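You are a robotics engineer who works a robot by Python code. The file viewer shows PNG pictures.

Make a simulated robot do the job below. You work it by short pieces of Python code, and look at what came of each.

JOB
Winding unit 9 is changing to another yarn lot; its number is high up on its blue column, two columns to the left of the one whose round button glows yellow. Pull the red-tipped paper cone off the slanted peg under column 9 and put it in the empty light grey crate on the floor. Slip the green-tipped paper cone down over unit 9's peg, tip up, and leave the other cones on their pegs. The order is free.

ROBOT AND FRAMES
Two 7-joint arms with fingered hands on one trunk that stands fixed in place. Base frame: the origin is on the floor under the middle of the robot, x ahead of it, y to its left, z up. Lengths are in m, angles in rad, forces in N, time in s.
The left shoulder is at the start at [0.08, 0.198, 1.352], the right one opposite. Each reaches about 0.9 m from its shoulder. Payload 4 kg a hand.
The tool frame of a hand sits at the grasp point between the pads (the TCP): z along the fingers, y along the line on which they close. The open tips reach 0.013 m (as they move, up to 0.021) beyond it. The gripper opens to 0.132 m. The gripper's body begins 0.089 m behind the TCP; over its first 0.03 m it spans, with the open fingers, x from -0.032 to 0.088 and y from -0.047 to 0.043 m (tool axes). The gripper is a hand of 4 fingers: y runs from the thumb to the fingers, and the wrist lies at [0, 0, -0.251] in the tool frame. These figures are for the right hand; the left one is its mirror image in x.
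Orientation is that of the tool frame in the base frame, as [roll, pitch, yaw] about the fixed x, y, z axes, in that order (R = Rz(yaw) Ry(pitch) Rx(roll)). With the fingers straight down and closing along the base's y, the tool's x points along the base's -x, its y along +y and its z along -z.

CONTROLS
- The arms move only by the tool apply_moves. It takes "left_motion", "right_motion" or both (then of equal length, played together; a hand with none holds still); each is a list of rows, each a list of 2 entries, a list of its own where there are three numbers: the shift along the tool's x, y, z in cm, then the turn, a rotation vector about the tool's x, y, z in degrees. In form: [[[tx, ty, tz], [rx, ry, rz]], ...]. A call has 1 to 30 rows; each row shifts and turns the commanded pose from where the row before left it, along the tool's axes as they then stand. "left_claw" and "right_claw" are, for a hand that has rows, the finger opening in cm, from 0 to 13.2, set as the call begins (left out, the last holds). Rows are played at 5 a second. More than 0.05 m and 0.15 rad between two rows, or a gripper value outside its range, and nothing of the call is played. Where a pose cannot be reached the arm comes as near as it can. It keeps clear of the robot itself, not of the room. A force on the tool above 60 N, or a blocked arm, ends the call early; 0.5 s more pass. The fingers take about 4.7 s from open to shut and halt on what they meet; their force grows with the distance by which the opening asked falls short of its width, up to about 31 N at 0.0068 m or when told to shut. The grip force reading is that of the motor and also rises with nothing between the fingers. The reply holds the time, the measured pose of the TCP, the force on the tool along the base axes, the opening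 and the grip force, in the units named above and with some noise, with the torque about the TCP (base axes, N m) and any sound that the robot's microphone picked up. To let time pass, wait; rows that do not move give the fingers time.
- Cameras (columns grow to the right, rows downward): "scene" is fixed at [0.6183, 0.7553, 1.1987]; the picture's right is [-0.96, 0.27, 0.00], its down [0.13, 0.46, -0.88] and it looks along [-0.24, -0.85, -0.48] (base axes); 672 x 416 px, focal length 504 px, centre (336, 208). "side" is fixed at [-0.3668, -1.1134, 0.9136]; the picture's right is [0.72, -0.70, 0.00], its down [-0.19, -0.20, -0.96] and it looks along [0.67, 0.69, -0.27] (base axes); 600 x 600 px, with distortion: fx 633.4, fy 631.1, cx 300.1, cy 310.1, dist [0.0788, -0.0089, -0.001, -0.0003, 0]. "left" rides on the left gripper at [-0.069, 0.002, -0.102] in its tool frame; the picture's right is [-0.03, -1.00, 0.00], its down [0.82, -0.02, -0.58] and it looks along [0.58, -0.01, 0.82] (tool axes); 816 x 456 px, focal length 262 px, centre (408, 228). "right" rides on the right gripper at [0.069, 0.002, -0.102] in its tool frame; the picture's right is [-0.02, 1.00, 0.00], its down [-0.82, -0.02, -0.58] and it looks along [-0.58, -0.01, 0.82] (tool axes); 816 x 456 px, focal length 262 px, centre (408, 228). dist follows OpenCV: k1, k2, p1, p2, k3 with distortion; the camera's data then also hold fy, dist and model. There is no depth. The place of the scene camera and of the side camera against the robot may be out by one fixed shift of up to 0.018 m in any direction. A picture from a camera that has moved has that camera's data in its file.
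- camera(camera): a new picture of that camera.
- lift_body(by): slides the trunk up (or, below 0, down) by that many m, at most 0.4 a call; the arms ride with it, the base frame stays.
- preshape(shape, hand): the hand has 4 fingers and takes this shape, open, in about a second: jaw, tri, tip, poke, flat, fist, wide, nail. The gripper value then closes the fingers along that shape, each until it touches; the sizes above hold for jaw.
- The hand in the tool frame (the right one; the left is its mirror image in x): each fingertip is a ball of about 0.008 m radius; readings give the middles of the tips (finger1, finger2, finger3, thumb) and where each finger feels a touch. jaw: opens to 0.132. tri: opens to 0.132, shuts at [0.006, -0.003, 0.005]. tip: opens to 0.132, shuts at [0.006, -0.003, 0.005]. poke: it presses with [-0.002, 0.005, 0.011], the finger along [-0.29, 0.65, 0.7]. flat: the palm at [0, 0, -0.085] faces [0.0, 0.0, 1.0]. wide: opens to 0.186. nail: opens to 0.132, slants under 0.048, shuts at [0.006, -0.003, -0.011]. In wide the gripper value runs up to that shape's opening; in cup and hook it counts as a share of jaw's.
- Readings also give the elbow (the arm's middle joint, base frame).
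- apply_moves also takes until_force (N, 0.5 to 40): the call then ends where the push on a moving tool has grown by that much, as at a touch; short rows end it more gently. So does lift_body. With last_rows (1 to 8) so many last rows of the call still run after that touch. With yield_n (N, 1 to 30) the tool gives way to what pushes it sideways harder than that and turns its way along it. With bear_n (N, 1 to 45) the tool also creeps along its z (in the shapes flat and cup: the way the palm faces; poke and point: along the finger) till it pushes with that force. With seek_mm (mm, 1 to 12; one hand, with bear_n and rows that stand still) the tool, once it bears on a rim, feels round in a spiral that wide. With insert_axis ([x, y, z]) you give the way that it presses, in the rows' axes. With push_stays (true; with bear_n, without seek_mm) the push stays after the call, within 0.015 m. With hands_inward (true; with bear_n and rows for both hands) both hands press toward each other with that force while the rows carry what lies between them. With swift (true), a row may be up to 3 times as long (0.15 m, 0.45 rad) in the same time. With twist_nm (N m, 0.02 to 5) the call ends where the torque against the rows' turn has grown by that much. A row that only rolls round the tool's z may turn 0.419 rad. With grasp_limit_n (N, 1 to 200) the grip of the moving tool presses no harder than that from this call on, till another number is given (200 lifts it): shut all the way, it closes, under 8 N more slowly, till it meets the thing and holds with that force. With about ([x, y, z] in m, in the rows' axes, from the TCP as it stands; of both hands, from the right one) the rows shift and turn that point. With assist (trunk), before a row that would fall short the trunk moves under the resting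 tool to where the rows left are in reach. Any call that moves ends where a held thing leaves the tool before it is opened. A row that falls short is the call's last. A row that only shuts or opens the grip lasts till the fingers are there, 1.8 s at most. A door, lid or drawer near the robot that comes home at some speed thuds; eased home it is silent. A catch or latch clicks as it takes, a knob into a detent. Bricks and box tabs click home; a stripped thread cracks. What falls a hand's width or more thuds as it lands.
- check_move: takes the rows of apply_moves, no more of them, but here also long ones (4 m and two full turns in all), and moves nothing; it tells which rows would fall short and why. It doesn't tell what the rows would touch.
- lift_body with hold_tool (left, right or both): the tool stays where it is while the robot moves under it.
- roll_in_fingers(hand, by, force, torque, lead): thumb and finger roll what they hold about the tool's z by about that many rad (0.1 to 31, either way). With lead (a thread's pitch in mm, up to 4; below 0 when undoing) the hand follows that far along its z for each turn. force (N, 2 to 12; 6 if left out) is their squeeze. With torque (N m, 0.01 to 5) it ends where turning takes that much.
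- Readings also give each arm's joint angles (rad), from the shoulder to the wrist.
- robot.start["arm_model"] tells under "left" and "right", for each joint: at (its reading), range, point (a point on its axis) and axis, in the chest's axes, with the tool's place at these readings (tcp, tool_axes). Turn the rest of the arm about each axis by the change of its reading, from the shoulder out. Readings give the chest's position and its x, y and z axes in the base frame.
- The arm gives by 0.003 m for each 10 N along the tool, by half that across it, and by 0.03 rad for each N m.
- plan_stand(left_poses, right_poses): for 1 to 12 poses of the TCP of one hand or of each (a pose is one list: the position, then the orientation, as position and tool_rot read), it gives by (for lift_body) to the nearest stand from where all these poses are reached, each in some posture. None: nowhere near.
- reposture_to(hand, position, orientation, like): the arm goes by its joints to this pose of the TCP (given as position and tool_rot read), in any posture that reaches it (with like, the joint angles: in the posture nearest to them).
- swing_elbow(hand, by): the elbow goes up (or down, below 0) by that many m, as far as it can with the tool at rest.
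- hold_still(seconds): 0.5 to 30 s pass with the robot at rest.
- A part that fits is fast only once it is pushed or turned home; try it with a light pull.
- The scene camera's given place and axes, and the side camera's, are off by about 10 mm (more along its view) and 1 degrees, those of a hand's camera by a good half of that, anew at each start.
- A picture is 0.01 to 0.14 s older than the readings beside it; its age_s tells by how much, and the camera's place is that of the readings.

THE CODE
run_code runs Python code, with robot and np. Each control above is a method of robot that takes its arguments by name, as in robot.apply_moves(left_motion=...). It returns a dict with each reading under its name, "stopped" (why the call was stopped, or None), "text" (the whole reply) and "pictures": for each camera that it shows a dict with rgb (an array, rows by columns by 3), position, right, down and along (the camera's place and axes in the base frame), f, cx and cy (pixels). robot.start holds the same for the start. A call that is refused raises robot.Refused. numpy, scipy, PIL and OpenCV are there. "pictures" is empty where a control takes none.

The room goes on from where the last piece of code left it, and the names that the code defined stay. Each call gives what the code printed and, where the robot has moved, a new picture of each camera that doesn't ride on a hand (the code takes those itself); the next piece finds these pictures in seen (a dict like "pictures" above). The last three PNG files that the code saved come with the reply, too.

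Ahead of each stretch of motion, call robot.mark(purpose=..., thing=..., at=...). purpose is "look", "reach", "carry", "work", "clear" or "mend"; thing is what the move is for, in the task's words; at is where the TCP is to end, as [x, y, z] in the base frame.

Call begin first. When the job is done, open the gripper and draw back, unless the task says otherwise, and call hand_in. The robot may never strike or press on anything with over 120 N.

Request:
begin()

```text
The code runs in /workdir/runs/start0.
time: 0.0
left_position: [0.3296, 0.3457, 0.885]
left_tool_rot: [3.141, 0.0, 3.141]
left_contact_force: [-0.6, 0.4, 0.4]
left_torque: [0.0, -0.02, 0.0]
left_gripper_width: 0.132
left_gripper_force: 0.0
left_shape: jaw
left_fingertips: [[-0.0186, 0.0737, 0.0053], [0.0182, 0.0739, 0.0053], [0.0179, -0.0738, 0.0046], [-0.0178, -0.0736, 0.0055]]
left_joint angles: [0.539, -0.607, 0.929, 1.597, 0.969, -2.48, 2.0]
left_elbow: [0.0722, 0.1943, 1.0651]
right_position: [0.3086, -0.2343, 0.8859]
right_tool_rot: [3.141, -0.001, 3.139]
right_contact_force: [-1.1, 0.0, 0.2]
right_torque: [-0.01, 0.0, 0.0]
right_gripper_width: 0.1318
right_gripper_force: 0.0
right_shape: jaw
right_fingertips: [[0.0179, 0.0737, 0.0052], [-0.0184, 0.074, 0.0053], [-0.0179, -0.0738, 0.005], [0.0178, -0.0737, 0.0049]]
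right_joint angles: [0.164, -0.714, 0.759, 1.899, 2.131, 2.534, 0.396]
right_elbow: [0.0141, -0.1882, 1.0548]
trunk travel left (down, up): [-0.761, 0.079]
chest position: [0.0006, -0.0001, 1.3518]
chest axes: [[1.0, -0.0002, -0.0007], [0.0002, 1.0, -0.0002], [0.0007, 0.0002, 1.0]]
at 0 s; pictures: scene, side
```

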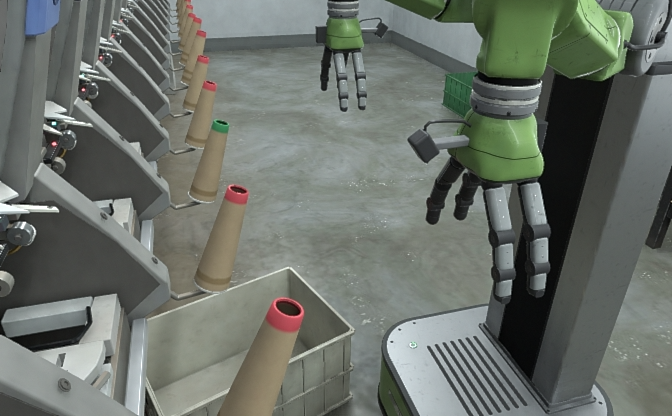

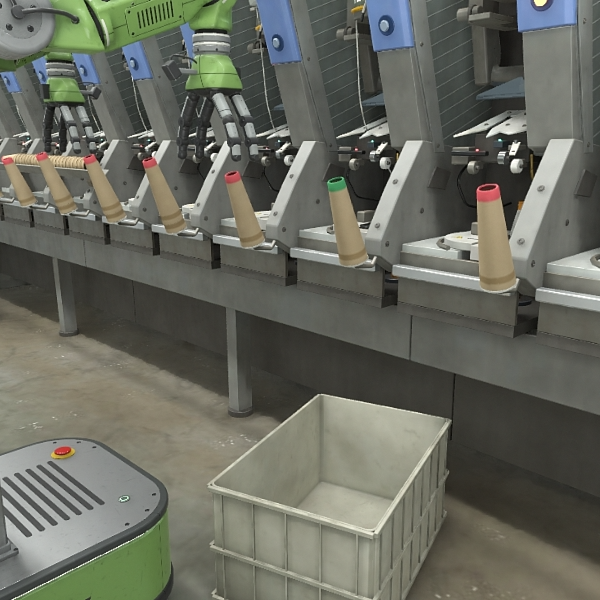

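```python
from PIL import Image
import json
print(robot.start.keys())
print(robot.start['arm_model'])
P={}
for c in ['scene','side','left','right']:
    r=robot.camera(camera=c)
    p=r['pictures'][c]; P[c]=p
    print(c,{k:v for k,v in p.items() if k!='rgb'})
    im=Image.fromarray(p['rgb']); im=im.resize((im.width*2,im.height*2),Image.LANCZOS); im.save(f'{c}0.png')
```

```text
dict_keys(['stopped', 'text', 'time', 'left_position', 'left_tool_rot', 'left_contact_force', 'left_torque', 'left_gripper_width', 'left_gripper_force', 'left_shape', 'left_fingertips', 'left_joint angles', 'left_elbow', 'right_position', 'right_tool_rot', 'right_contact_force', 'right_torque', 'right_gripper_width', 'right_gripper_force', 'right_shape', 'right_fingertips', 'right_joint angles', 'right_elbow', 'trunk travel left (down, up)', 'chest position', 'chest axes', 'pictures', 'arm_model'])
{'left': {'at': [0.53948, -0.60668, 0.92869, 1.59767, 0.96918, -2.48046, 2.00067], 'range': [[-1.8675, 1.8675], [-1.15192, 2.16421], [-0.45379, 1.65806], [0.03491, 2.56563], [-2.86234, 2.86234], [-2.86234, 2.86234], [-3.00197, 3.00197]], 'point': [[0.079, 0.1973, 0.1003], [0.0791, 0.1973, 0.0002], [-0.003, 0.1481, -0.1378], [0.0721, 0.193, -0.2857], [0.1614, 0.2465, -0.2861], [0.3286, 0.3466, -0.215], [0.3287, 0.3467, -0.285]], 'axis': [[-0.0007, -0.0002, 1.0], [0.5137, -0.858, 0.0002], [0.5137, -0.858, 0.0002], [0.5137, -0.858, 0.0002], [-0.806, -0.4827, -0.3425], [-0.3613, -0.7874, 0.4995], [-0.0008, -0.0005, 1.0]], 'slides': [False, False, False, False, False, False, False], 'tcp': [0.3288, 0.3467, -0.4663], 'tool_axes': [[-1.0, 0.0001, -0.0008], [0.0001, 1.0, 0.0005], [0.0008, 0.0005, -1.0]]}, 'right': {'at': [0.16458, -0.71332, 0.75957, 1.89979, 2.1314, 2.53422, 0.39619], 'range': [[-1.8675, 1.8675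], [-1.15192, 2.16421], [-0.45379, 1.65806], [0.03491, 2.56563], [-2.86234, 2.86234], [-2.86234, 2.86234], [-3.00197, 3.00197]], 'point': [[0.079, -0.1978, 0.1002], [0.0791, -0.1978, 0.0002], [-0.0292, -0.1797, -0.1269], [0.0141, -0.1869, -0.293], [0.1167, -0.2039, -0.2907], [0.3071, -0.2356, -0.2145], [0.3072, -0.2355, -0.2845]], 'axis': [[0.0007, 0.0002, -1.0], [-0.1639, -0.9865, -0.0003], [-0.1639, -0.9865, -0.0003], [-0.1639, -0.9865, -0.0003], [0.9176, -0.1526, 0.367], [0.8, 0.3339, -0.4985], [0.0017, 0.0008, -1.0]], 'slides': [False, False, False, False, False, False, False], 'tcp': [0.3075, -0.2354, -0.4659], 'tool_axes': [[-1.0, 0.0007, -0.0017], [0.0008, 1.0, 0.0008], [0.0017, 0.0008, -1.0]]}}
scene {'position': array([0.6183, 0.7553, 1.1987]), 'right': array([-0.9622,  0.2724,  0.    ]), 'down': array([ 0.1298,  0.4586, -0.8791]), 'along': array([-0.2394, -0.8459, -0.4766]), 'f': 504.0, 'cx': 336.0, 'cy': 208.0, 'age_s': 0.111}
side {'position': array([-0.3668, -1.1134,  0.9136]), 'right': array([ 0.718, -0.696,  0.   ]), 'down': array([-0.1892, -0.1951, -0.9624]), 'along': array([ 0.6698,  0.691 , -0.2718]), 'f': 633.4, 'cx': 300.1, 'cy': 310.1, 'fy': 631.1, 'dist': array([ 0.0788, -0.0089, -0.001 , -0.0003,  0.    ]), 'model': 'radial', 'age_s': 0.069}
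left {'position': array([0.3993, 0.3482, 0.9869]), 'right': array([ 2.500e-02, -9.997e-01,  2.000e-04]), 'down': array([-0.8154, -0.0203,  0.5786]), 'along': array([-0.5784, -0.0147, -0.8157]), 'f': 261.9, 'cx': 408.0, 'cy': 228.0, 'age_s': 0.046}
right {'position': array([ 0.2408, -0.2323,  0.9873]), 'right': array([ 2.670e-02,  9.997e-01, -3.000e-04]), 'down': array([ 0.8153, -0.0216,  0.5786]), 'along': array([ 0.5784, -0.0157, -0.8156]), 'f': 261.9, 'cx': 408.0, 'cy': 228.0, 'age_s': 0.025}
at 0 s; pictures: side0.png, left0.png, right0.png
```

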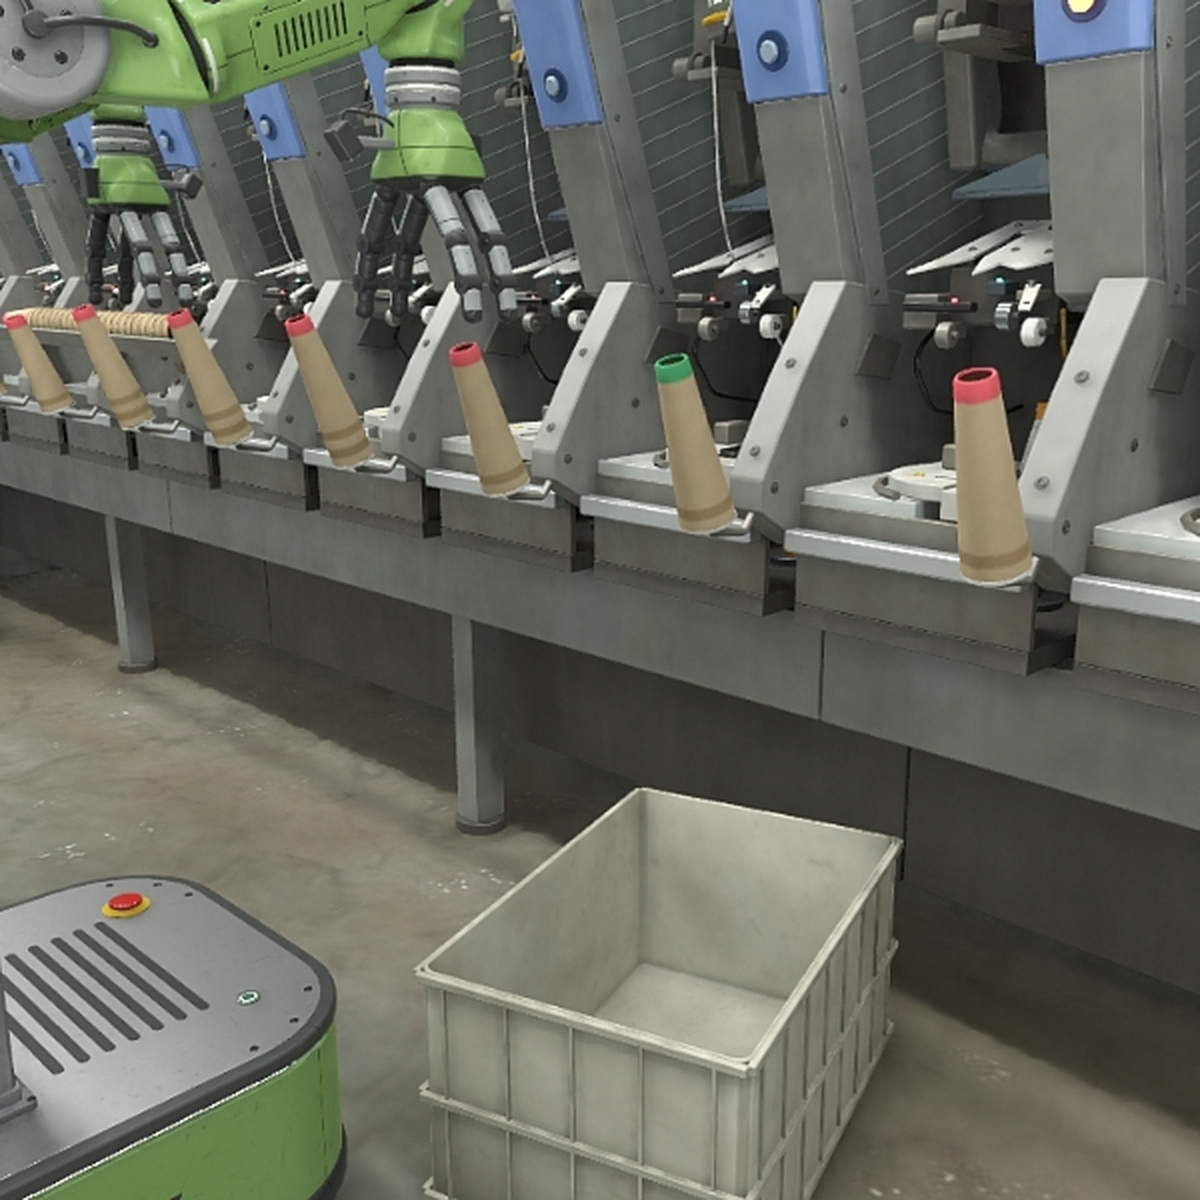

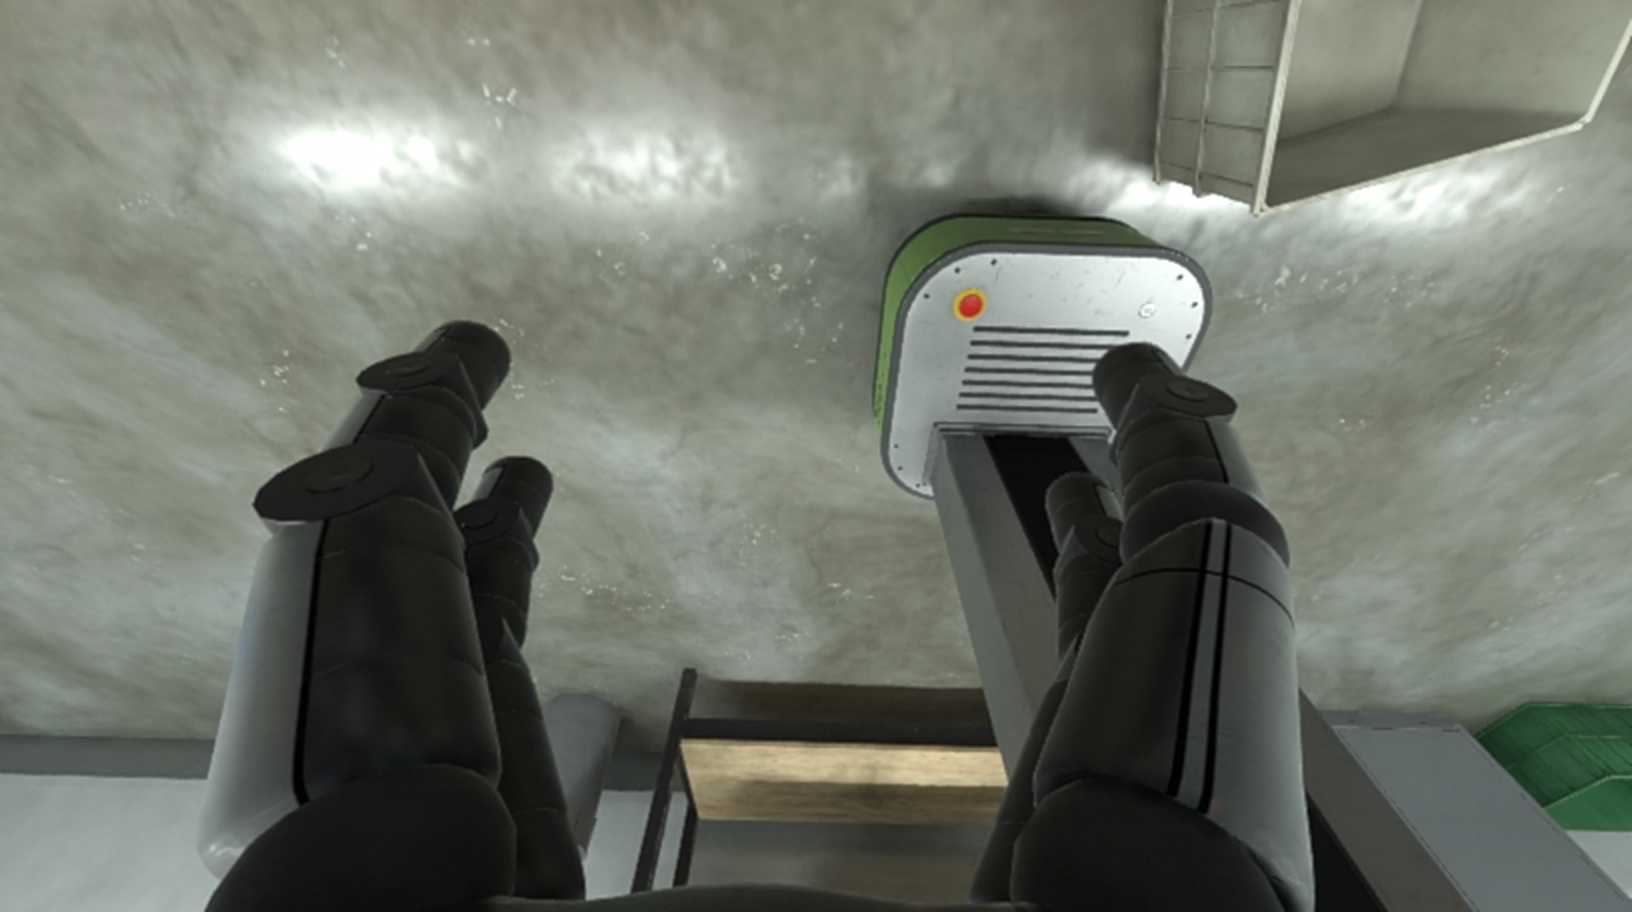

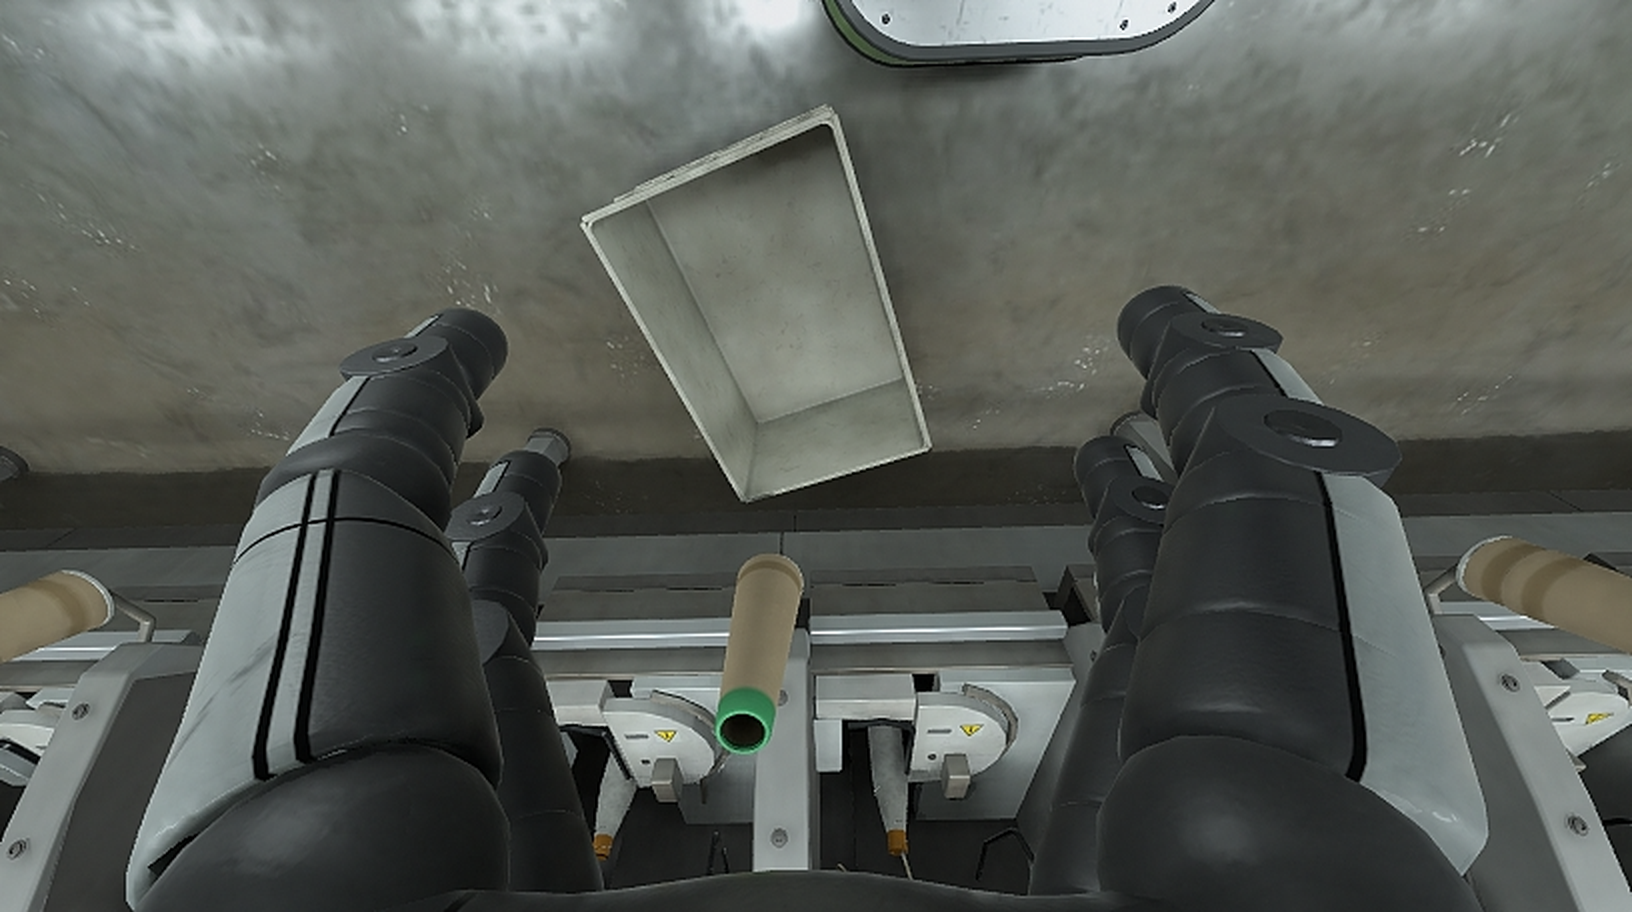

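```python
import cv2
def crop(p,box,s,name,grid=10):
    im=Image.fromarray(p['rgb']).crop(box); im=im.resize((im.width*s,im.height*s),Image.BICUBIC)
    a=np.array(im).copy()
    x0,y0,x1,y1=box
    for x in range((x0//grid+1)*grid,x1,grid):
        X=int((x-x0+0.5)*s); cv2.line(a,(X,0),(X,6),(255,255,0),1); cv2.putText(a,str(x),(X-12,18),0,0.35,(255,255,0),1)
    for y in range((y0//grid+1)*grid,y1,grid):
        Y=int((y-y0+0.5)*s); cv2.line(a,(0,Y),(6,Y),(255,255,0),1); cv2.putText(a,str(y),(8,Y+4),0,0.35,(255,255,0),1)
    Image.fromarray(a).save(name)
crop(P['scene'],(140,100,290,320),5,'a.png')
crop(P['side'],(205,155,405,295),7,'b.png')
crop(P['right'],(330,260,440,400),7,'c.png')
```

```text
at 0 s; pictures: a.png, b.png, c.png
```

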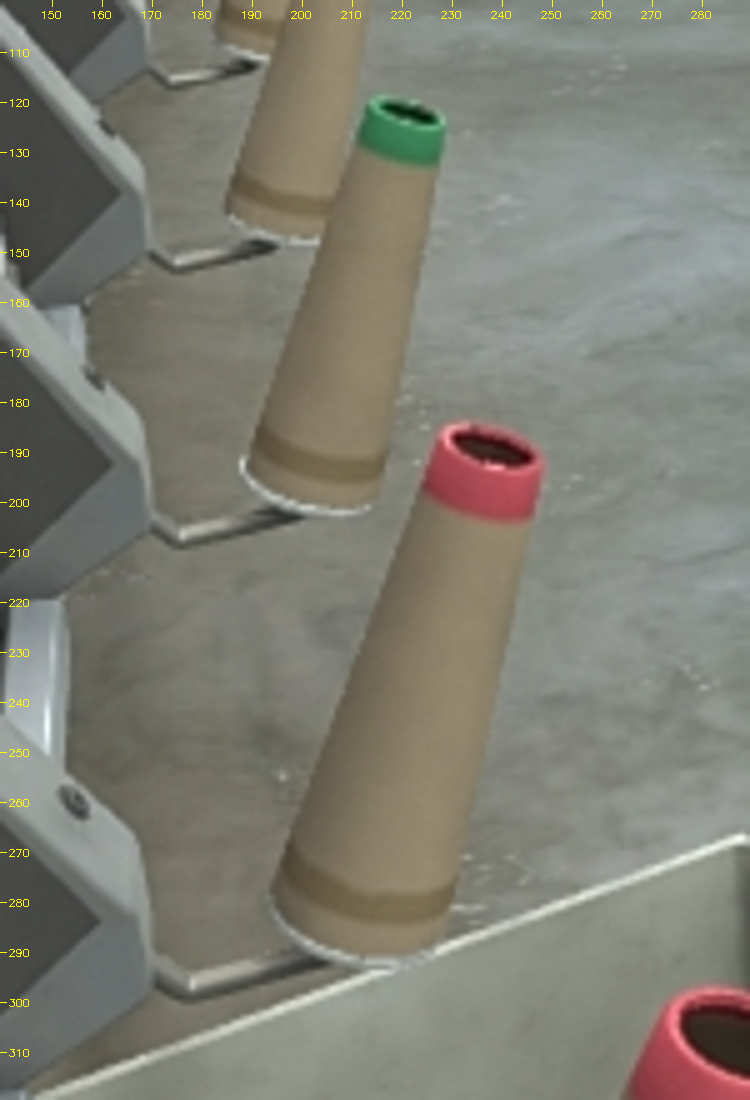

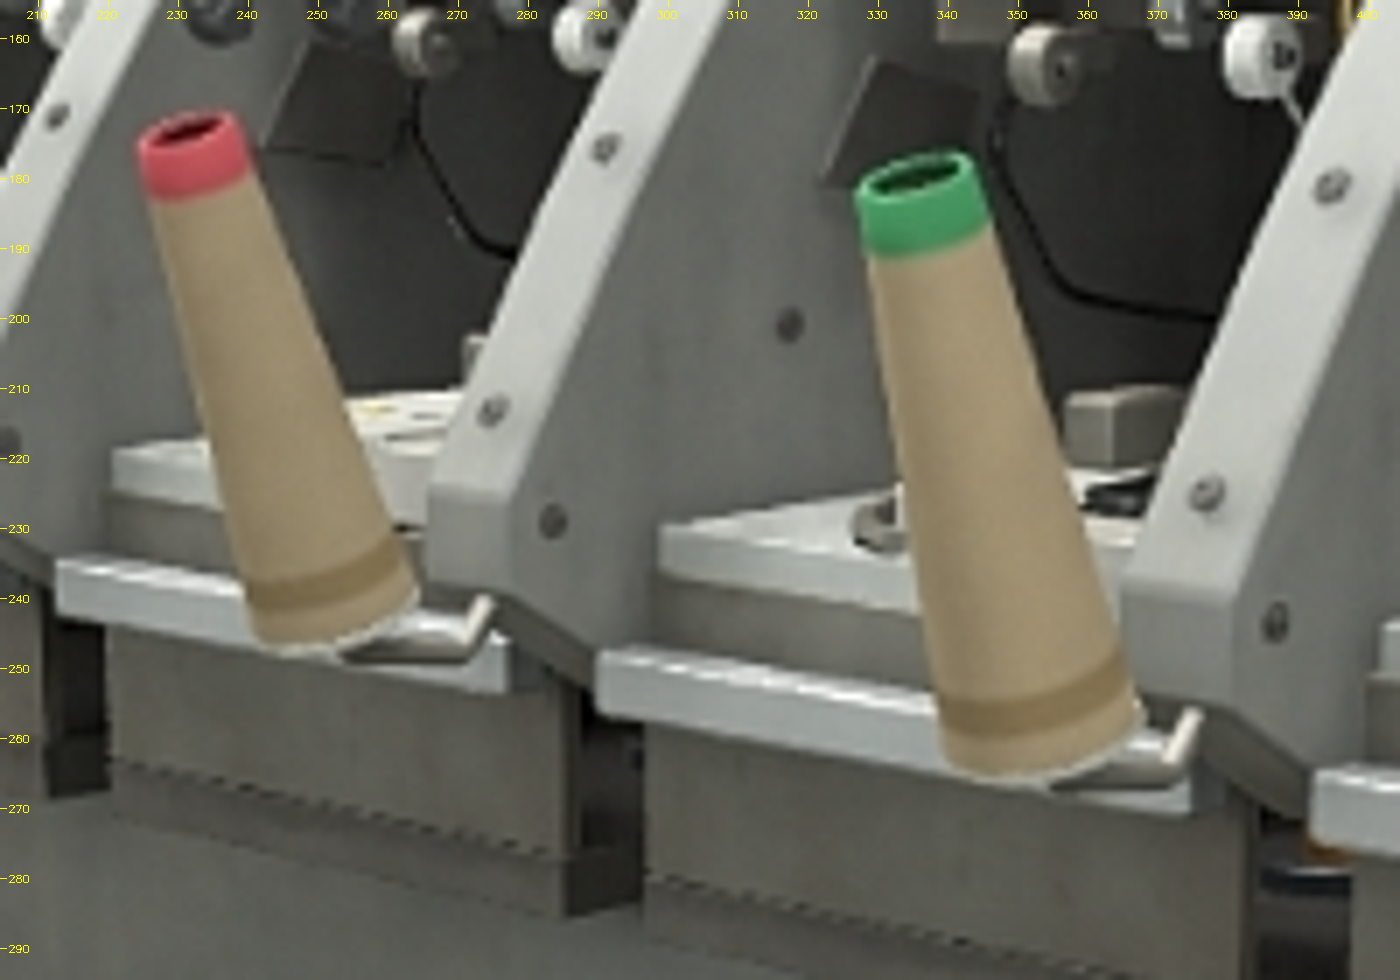

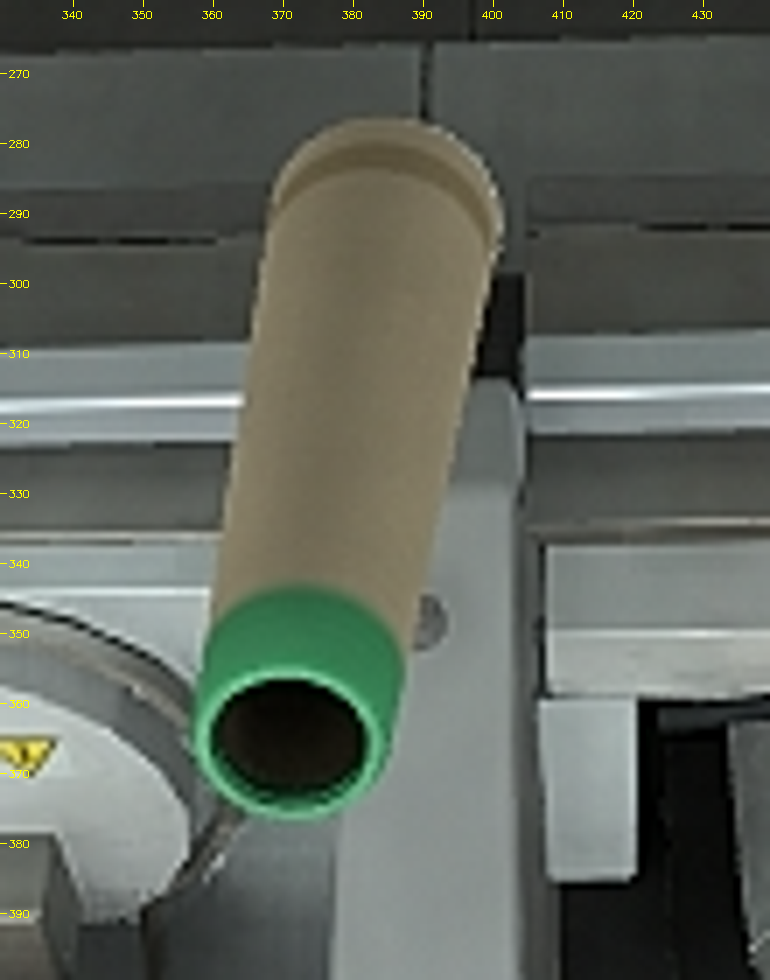

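View /workdir/runs/start0/scene0.png

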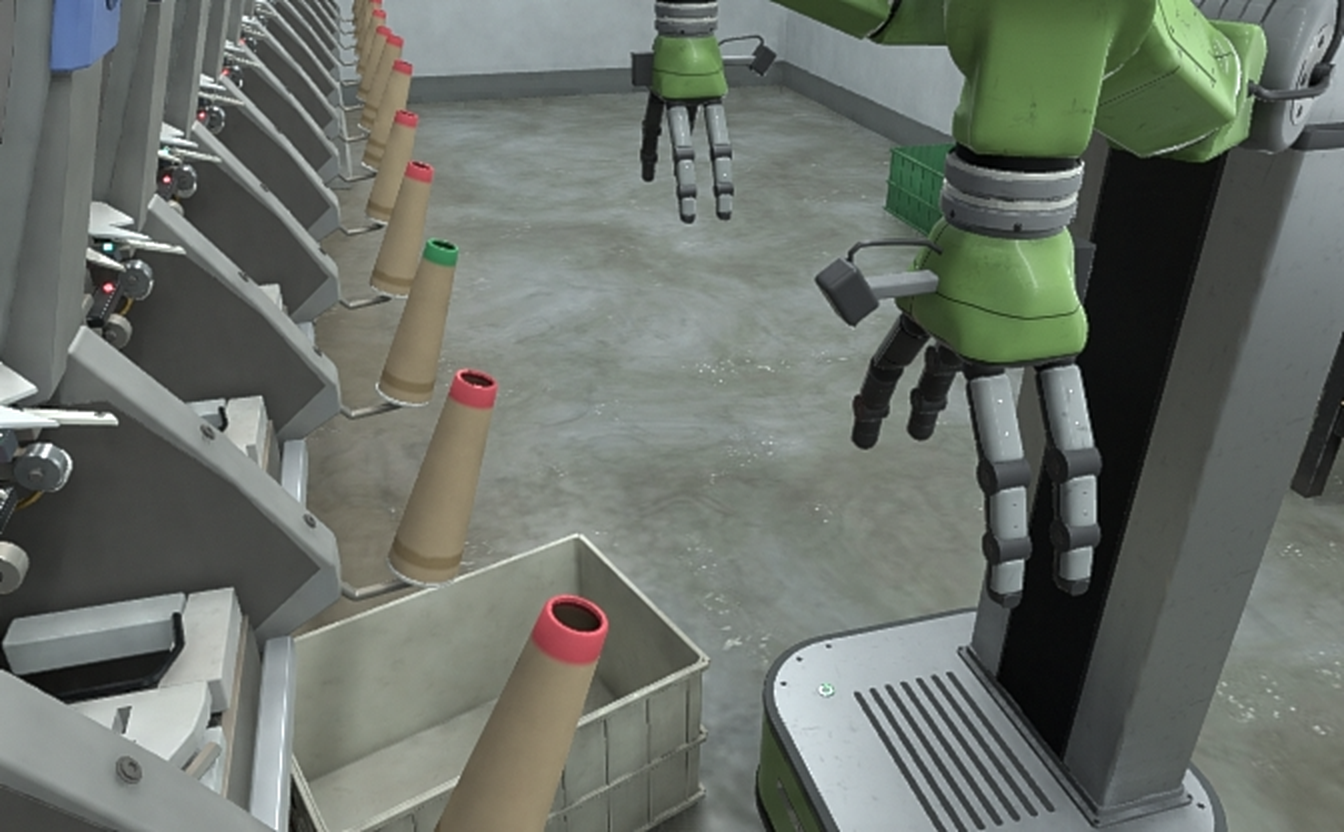

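```python
from scipy.spatial.transform import Rotation as Rot
from scipy.optimize import least_squares
np.set_printoptions(precision=4,suppress=True)
def K(p): return np.array([[p['f'],0,p['cx']],[0,p.get('fy',p['f']),p['cy']],[0,0,1.]])
def Rc(p): return np.stack([p['right'],p['down'],p['along']],1)
def ray(p,uv):
    d=np.array(p.get('dist',np.zeros(5)),float)
    n=cv2.undistortPoints(np.array([[uv]],float),K(p),d)[0,0]
    v=Rc(p)@np.array([n[0],n[1],1]); return np.array(p['position']),v/np.linalg.norm(v)
def proj(p,X):
    X=np.atleast_2d(X).astype(float); c=(X-p['position'])@Rc(p)
    d=np.array(p.get('dist',np.zeros(5)),float)
    return cv2.projectPoints(c,np.zeros(3),np.zeros(3),K(p),d)[0][:,0]
def tri(obs):
    A=np.zeros((3,3));b=np.zeros(3);rs=[]
    for p,uv in obs:
        o,v=ray(p,uv);M=np.eye(3)-np.outer(v,v);A+=M;b+=M@o;rs.append((o,M))
    X=np.linalg.solve(A,b); return X,[round(np.linalg.norm(M@(X-o)),4) for o,M in rs]
def onz(p,uv,z):
    o,v=ray(p,uv); return o+v*(z-o[2])/v[2]
S,D,Rr,L=P['scene'],P['side'],P['right'],P['left']
print('g tip',tri([(S,(221,121.8)),(D,(335.4,179.5)),(Rr,(371,365))]))
print('g base',tri([(S,(202,195.5)),(D,(353,260)),(Rr,(384.7,291))]))
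print('r tip',tri([(S,(237.8,189)),(D,(231.7,173))]))
print('r base',tri([(S,(212,283)),(D,(252.3,242.5))]))
print('crate near-left',tri([(S,(353.5,330.5)),(D,(208,485)),(Rr,(415,52.5)),(L,(628,106))]))
print('crate near-right',tri([(S,(289.5,267)),(D,(376,535)),(Rr,(290.5,109.5)),(L,(794,63))]))
print('crate far-left',tri([(D,(319.5,394)),(Rr,(465.5,224.5))]))
print('crate far-right',tri([(D,(451,419.5)),(Rr,(372,251))]))
def toolR(r): return Rot.from_euler('xyz',r).as_matrix()
st=robot.start
for c in ['scene','side']:
    a=np.array(Image.fromarray(P[c]['rgb']).resize((P[c]['rgb'].shape[1]*3,P[c]['rgb'].shape[0]*3),Image.BICUBIC)).copy()
    for h in ['left','right']:
        T=np.array(st[h+'_position'])+np.array(st[h+'_fingertips'])@toolR(st[h+'_tool_rot']).T
        uv=proj(P[c],T); print(c,h,uv)
        for u in uv: cv2.circle(a,tuple(int(x) for x in (u+.5)*3),3,(255,0,0),-1)
    if c=='scene': a=a[:1000,800:]
    else: a=a[:700,:1000]
    Image.fromarray(a).save(c+'_t.png')
```

```text
g tip (array([ 0.5576, -0.2803,  0.8351]), [np.float64(0.0258), np.float64(0.0196), np.float64(0.0101)])
g base (array([ 0.6147, -0.2814,  0.6705]), [np.float64(0.0264), np.float64(0.0205), np.float64(0.0087)])
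r tip (array([0.5619, 0.0473, 0.8367]), [np.float64(0.0212), np.float64(0.0212)])
r base (array([0.6184, 0.0447, 0.6685]), [np.float64(0.021), np.float64(0.021)])
crate near-left (array([ 0.2733, -0.2189,  0.2595]), [np.float64(0.0202), np.float64(0.014), np.float64(0.0128), np.float64(0.0069)])
crate near-right (array([ 0.382 , -0.5427,  0.2666]), [np.float64(0.0224), np.float64(0.0158), np.float64(0.0103), np.float64(0.0061)])
crate far-left (array([ 0.7459, -0.0472,  0.2522]), [np.float64(0.0066), np.float64(0.0066)])
crate far-right (array([ 0.849 , -0.3763,  0.2598]), [np.float64(0.0057), np.float64(0.0057)])
scene left [[505.419  299.8752]
 [537.6426 293.6951]
 [465.8717 222.6046]
 [439.9606 227.2332]]
scene right [[368.8899 116.1892]
 [351.5314 117.871 ]
 [332.078   97.3214]
 [347.4608  96.0548]]
side left [[ 69.9381 143.5267]
 [ 54.6937 143.5408]
 [ 84.2862 144.7467]
 [ 99.4899 145.0981]]
side right [[190.0438 150.0126]
 [207.0983 149.7754]
 [261.2265 151.8072]
 [243.9695 152.1663]]
at 0 s; pictures: scene_t.png, side_t.png
```

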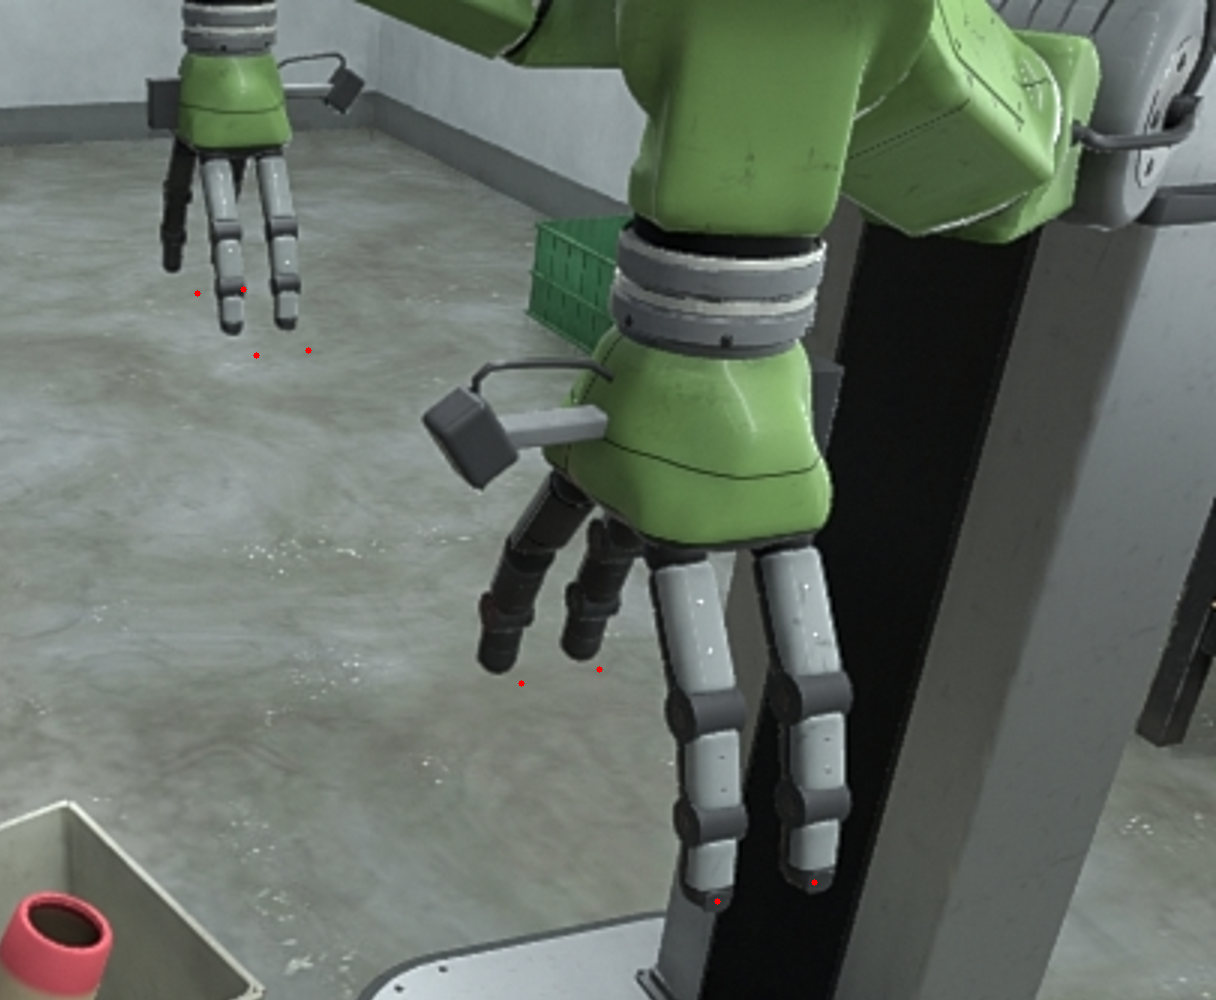

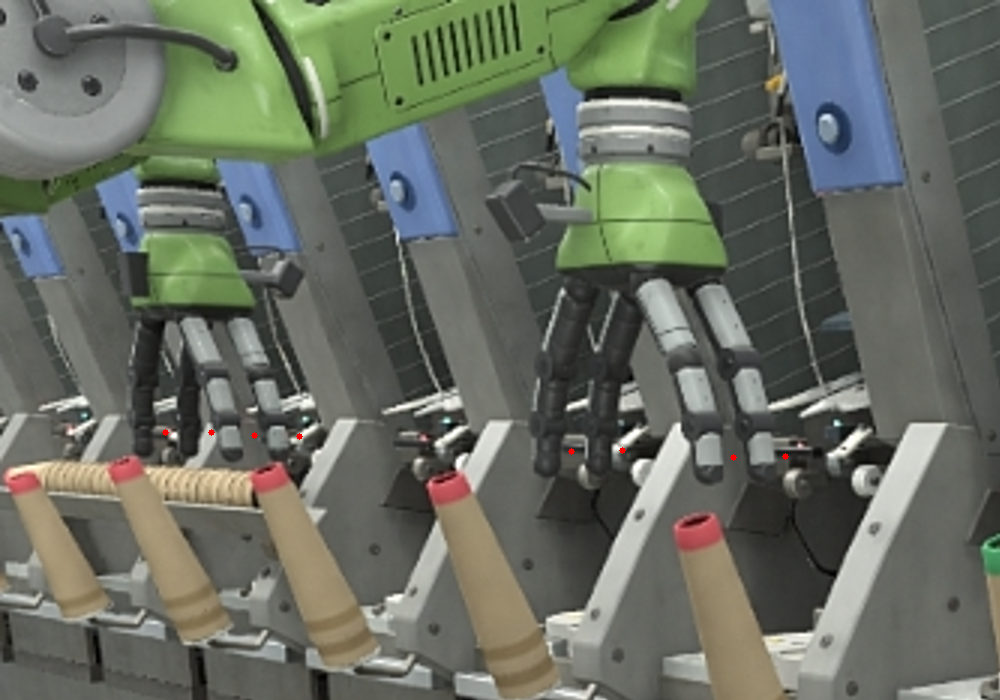

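```python
def cropa(p,box,s,grid=10,pts=None,gamma=1):
    rgb=p['rgb']
    if gamma!=1: rgb=(255*(rgb/255.)**gamma).astype(np.uint8)
    im=Image.fromarray(rgb).crop(box); im=im.resize((im.width*s,im.height*s),Image.BICUBIC)
    a=np.array(im).copy()
    x0,y0,x1,y1=box
    for x in range((x0//grid+1)*grid,x1,grid):
        X=int((x-x0+0.5)*s); cv2.line(a,(X,0),(X,6),(255,255,0),1); cv2.putText(a,str(x),(X-12,18),0,0.35,(255,255,0),1)
    for y in range((y0//grid+1)*grid,y1,grid):
        Y=int((y-y0+0.5)*s); cv2.line(a,(0,Y),(6,Y),(255,255,0),1); cv2.putText(a,str(y),(8,Y+4),0,0.35,(255,255,0),1)
    if pts is not None:
        for u in pts:
            if np.all(np.abs(u)<1e4): cv2.circle(a,(int((u[0]-x0+.5)*s),int((u[1]-y0+.5)*s)),1 if len(pts)>30 else 2,(255,0,255),-1)
    return a
def save(name,*arrs):
    H=max(a.shape[0] for a in arrs)
    Image.fromarray(np.concatenate([np.pad(a,((0,H-a.shape[0]),(0,4),(0,0))) for a in arrs],1)).save(name)
save('a.png',cropa(S,(310,70,375,125),8),cropa(S,(420,195,555,310),7))
save('b.png',cropa(D,(35,125,105,165),8),cropa(D,(170,130,270,170),8))
```

```text
at 0 s; pictures: a.png, b.png
```

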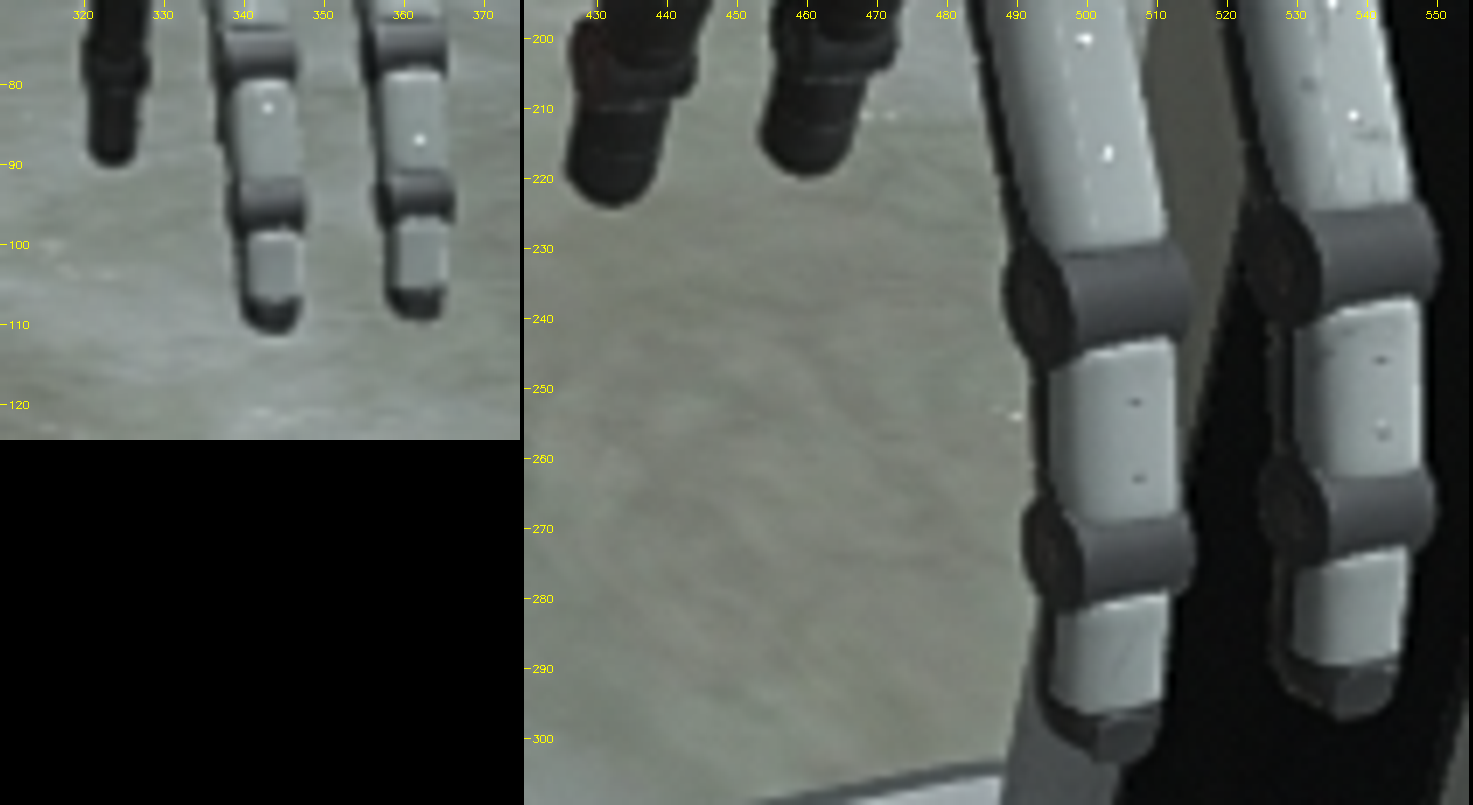

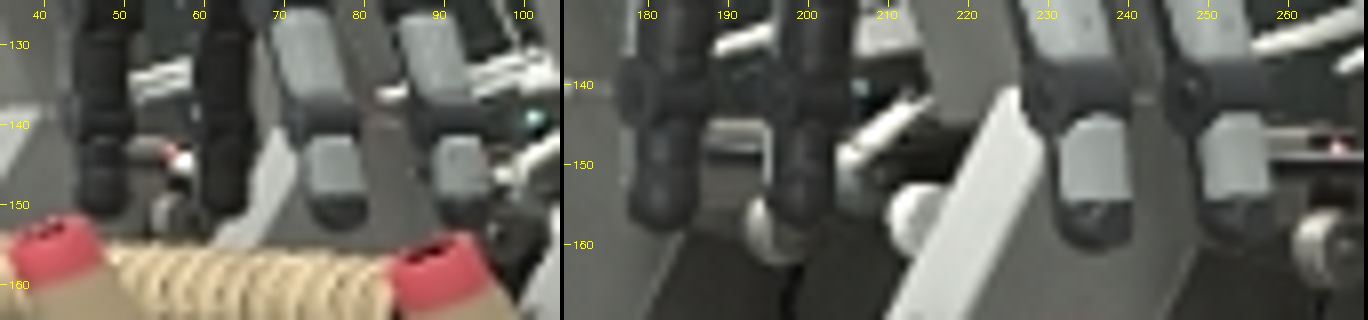

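```python
def adj(p,x):
    q=dict(p); R=Rc(p); 
    U,_,Vt=np.linalg.svd(R); R=U@Vt
    q['position']=np.array(p['position'])+R@x[:3]
    R2=R@Rot.from_rotvec(x[3:6]).as_matrix()
    q['right'],q['down'],q['along']=R2.T
    return q
def tips(r,h): return np.array(r[h+'_position'])+np.array(r[h+'_fingertips'])@toolR(r[h+'_tool_rot']).T
TL,TR=tips(st,'left'),tips(st,'right')
print(proj(Rr,TR),proj(L,TL))
known=[('scene',S,TL[0],(502,295)),('scene',S,TL[1],(535.5,289)),('scene',S,TL[2],(459.7,213)),('scene',S,TL[3],(432.3,217.5)),
('scene',S,TR[0],(361.5,105.7)),('scene',S,TR[1],(343.4,107.5)),('scene',S,TR[2],(323.6,87.2)),
('side',D,TL[0],(62.7,148.5)),('side',D,TL[1],(47.2,148.6)),('side',D,TL[2],(77,150)),('side',D,TL[3],(92.5,150)),
('side',D,TR[0],(182,154.2)),('side',D,TR[1],(199.2,154)),('side',D,TR[2],(253.3,155.8)),('side',D,TR[3],(235.8,156))]
ties={'gt':[('scene',S,(221,121.8)),('side',D,(335.4,179.5)),('right',Rr,(371,365))],
'gb':[('scene',S,(202,195.5)),('side',D,(353,260)),('right',Rr,(384.7,291))],
'rt':[('scene',S,(237.8,189)),('side',D,(231.7,173))],
'rb':[('scene',S,(212,283)),('side',D,(252.3,242.5))],
't8':[('scene',S,(287.5,307)),('side',D,(148.5,159.5))],
't11':[('scene',S,(209.7,82.7)),('side',D,(487.3,187))],
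'c1':[('scene',S,(353.5,330.5)),('side',D,(208,485)),('right',Rr,(415,52.5)),('left',L,(628,106))],
'c2':[('scene',S,(289.5,267)),('side',D,(376,535)),('right',Rr,(290.5,109.5)),('left',L,(794,63))],
'c3':[('side',D,(319.5,394)),('right',Rr,(465.5,224.5))],
'c4':[('side',D,(451,419.5)),('right',Rr,(372,251))],
'led':[('scene',S,(412.7,344.5)),('side',D,(124,498.5)),('left',L,(573.5,155))],
'estop':[('side',D,(62.5,451)),('left',L,(485,152.5))],
}
cams=['scene','side','right','left']
def bundle(known,ties):
    names=list(ties)
    x0=np.concatenate([np.zeros(24)]+[tri([(p,uv) for c,p,uv in ties[n]])[0] for n in names])
    def res(x):
        cx={c:x[6*i:6*i+6] for i,c in enumerate(cams)}; r=[]
        for c in cams:
            s=[.013]*3+[.015]*3 if c in('scene','side') else [.004]*3+[.008]*3
            r+=list(cx[c]/s)
        for c,p,X,uv in known: r+=list((proj(adj(p,cx[c]),X)[0]-uv)/(0.7 if c in('scene','side') else 2.5))
        for i,n in enumerate(names):
            for c,p,uv in ties[n]: r+=list((proj(adj(p,cx[c]),x[24+3*i:27+3*i])[0]-uv)/0.8)
        return np.array(r)
    s=least_squares(res,x0,loss='soft_l1')
    print(np.round(s.fun,1))
    return {c:s.x[6*i:6*i+6] for i,c in enumerate(cams)},{n:s.x[24+3*i:27+3*i] for i,n in enumerate(names)}
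CX,PT=bundle(known,ties)
for k,v in CX.items(): print(k,v)
for k,v in PT.items(): print(k,v)
for a in 'gr':
    d=PT[a+'t']-PT[a+'b']; print(d/np.linalg.norm(d),np.linalg.norm(d))
save('a.png',cropa(Rr,(180,130,640,280),3,grid=20,pts=proj(adj(Rr,CX['right']),TR),gamma=.6))
```

```text
[[574.8534 176.9654]
 [551.1969 241.7945]
 [267.9677 246.5754]
 [241.35   184.7347]] [[244.2308 178.7021]
 [267.4588 243.6324]
 [547.8049 249.4605]
 [572.8149 187.731 ]]
[ 1.   0.6  2.6 -0.4  0.3 -0.1  0.4  0.2 -0.   0.6  0.4  0.3  0.2  0.5
  0.7 -0.8  0.1  0.3  1.  -0.1  0.6 -1.  -0.6 -1.2 -1.1 -0.4  0.2 -1.1
  0.6  1.1  0.6  1.5 -0.4  0.2 -0.3 -0.   0.3 -0.2  0.1  0.1  0.3  0.
 -0.1 -0.5 -0.4 -0.   0.3  0.1  0.2  0.  -0.2 -0.1  0.1  0.1  0.   0.2
 -0.2  0.1 -0.1  0.2 -0.1  0.3  0.4 -1.   0.1 -0.7 -0.2 -0.2 -0.3  0.3
 -0.2 -0.1 -0.3  0.2  0.   0.   0.1 -0.  -0.1 -0.4 -0.1  0.2  0.5  0.
 -0.1  0.7  1.   4.4  0.9  1.2 -0.3 -0.7 -0.1 -0.2 -1.7  0.1 -1.2 -0.7
  0.3 -0.1  0.2 -0.4  0.2 -0.2  0.2 -0.4  0.2  0.4 -0.1 -0.   0.6 -0.1
 -0.1 -0.   0.1 -0.1]
scene [ 0.0125  0.0083  0.0339 -0.0055  0.0048 -0.0009]
side [ 0.0055  0.003  -0.0001  0.0083  0.0064  0.0044]
right [ 0.0007  0.0022  0.0028 -0.0066  0.001   0.0022]
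left [ 0.0039 -0.0003  0.0023 -0.0079 -0.0044 -0.0097]
gt [ 0.5513 -0.2833  0.8316]
gb [ 0.6092 -0.2831  0.6694]
rt [0.5526 0.0339 0.8314]
rb [0.6097 0.036  0.6672]
t8 [0.5375 0.351  0.8532]
t11 [ 0.554  -0.6007  0.8325]
c1 [ 0.2756 -0.2132  0.2613]
c2 [ 0.3815 -0.5394  0.2627]
c3 [ 0.7577 -0.0492  0.2583]
c4 [ 0.8638 -0.3782  0.2609]
led [ 0.1453 -0.129   0.255 ]
estop [0.1455 0.1256 0.2587]
[-0.3362 -0.0008  0.9418] 0.17213037417568575
[-0.3285 -0.0121  0.9444] 0.17391506432744536
at 0 s; pictures: a.png
```

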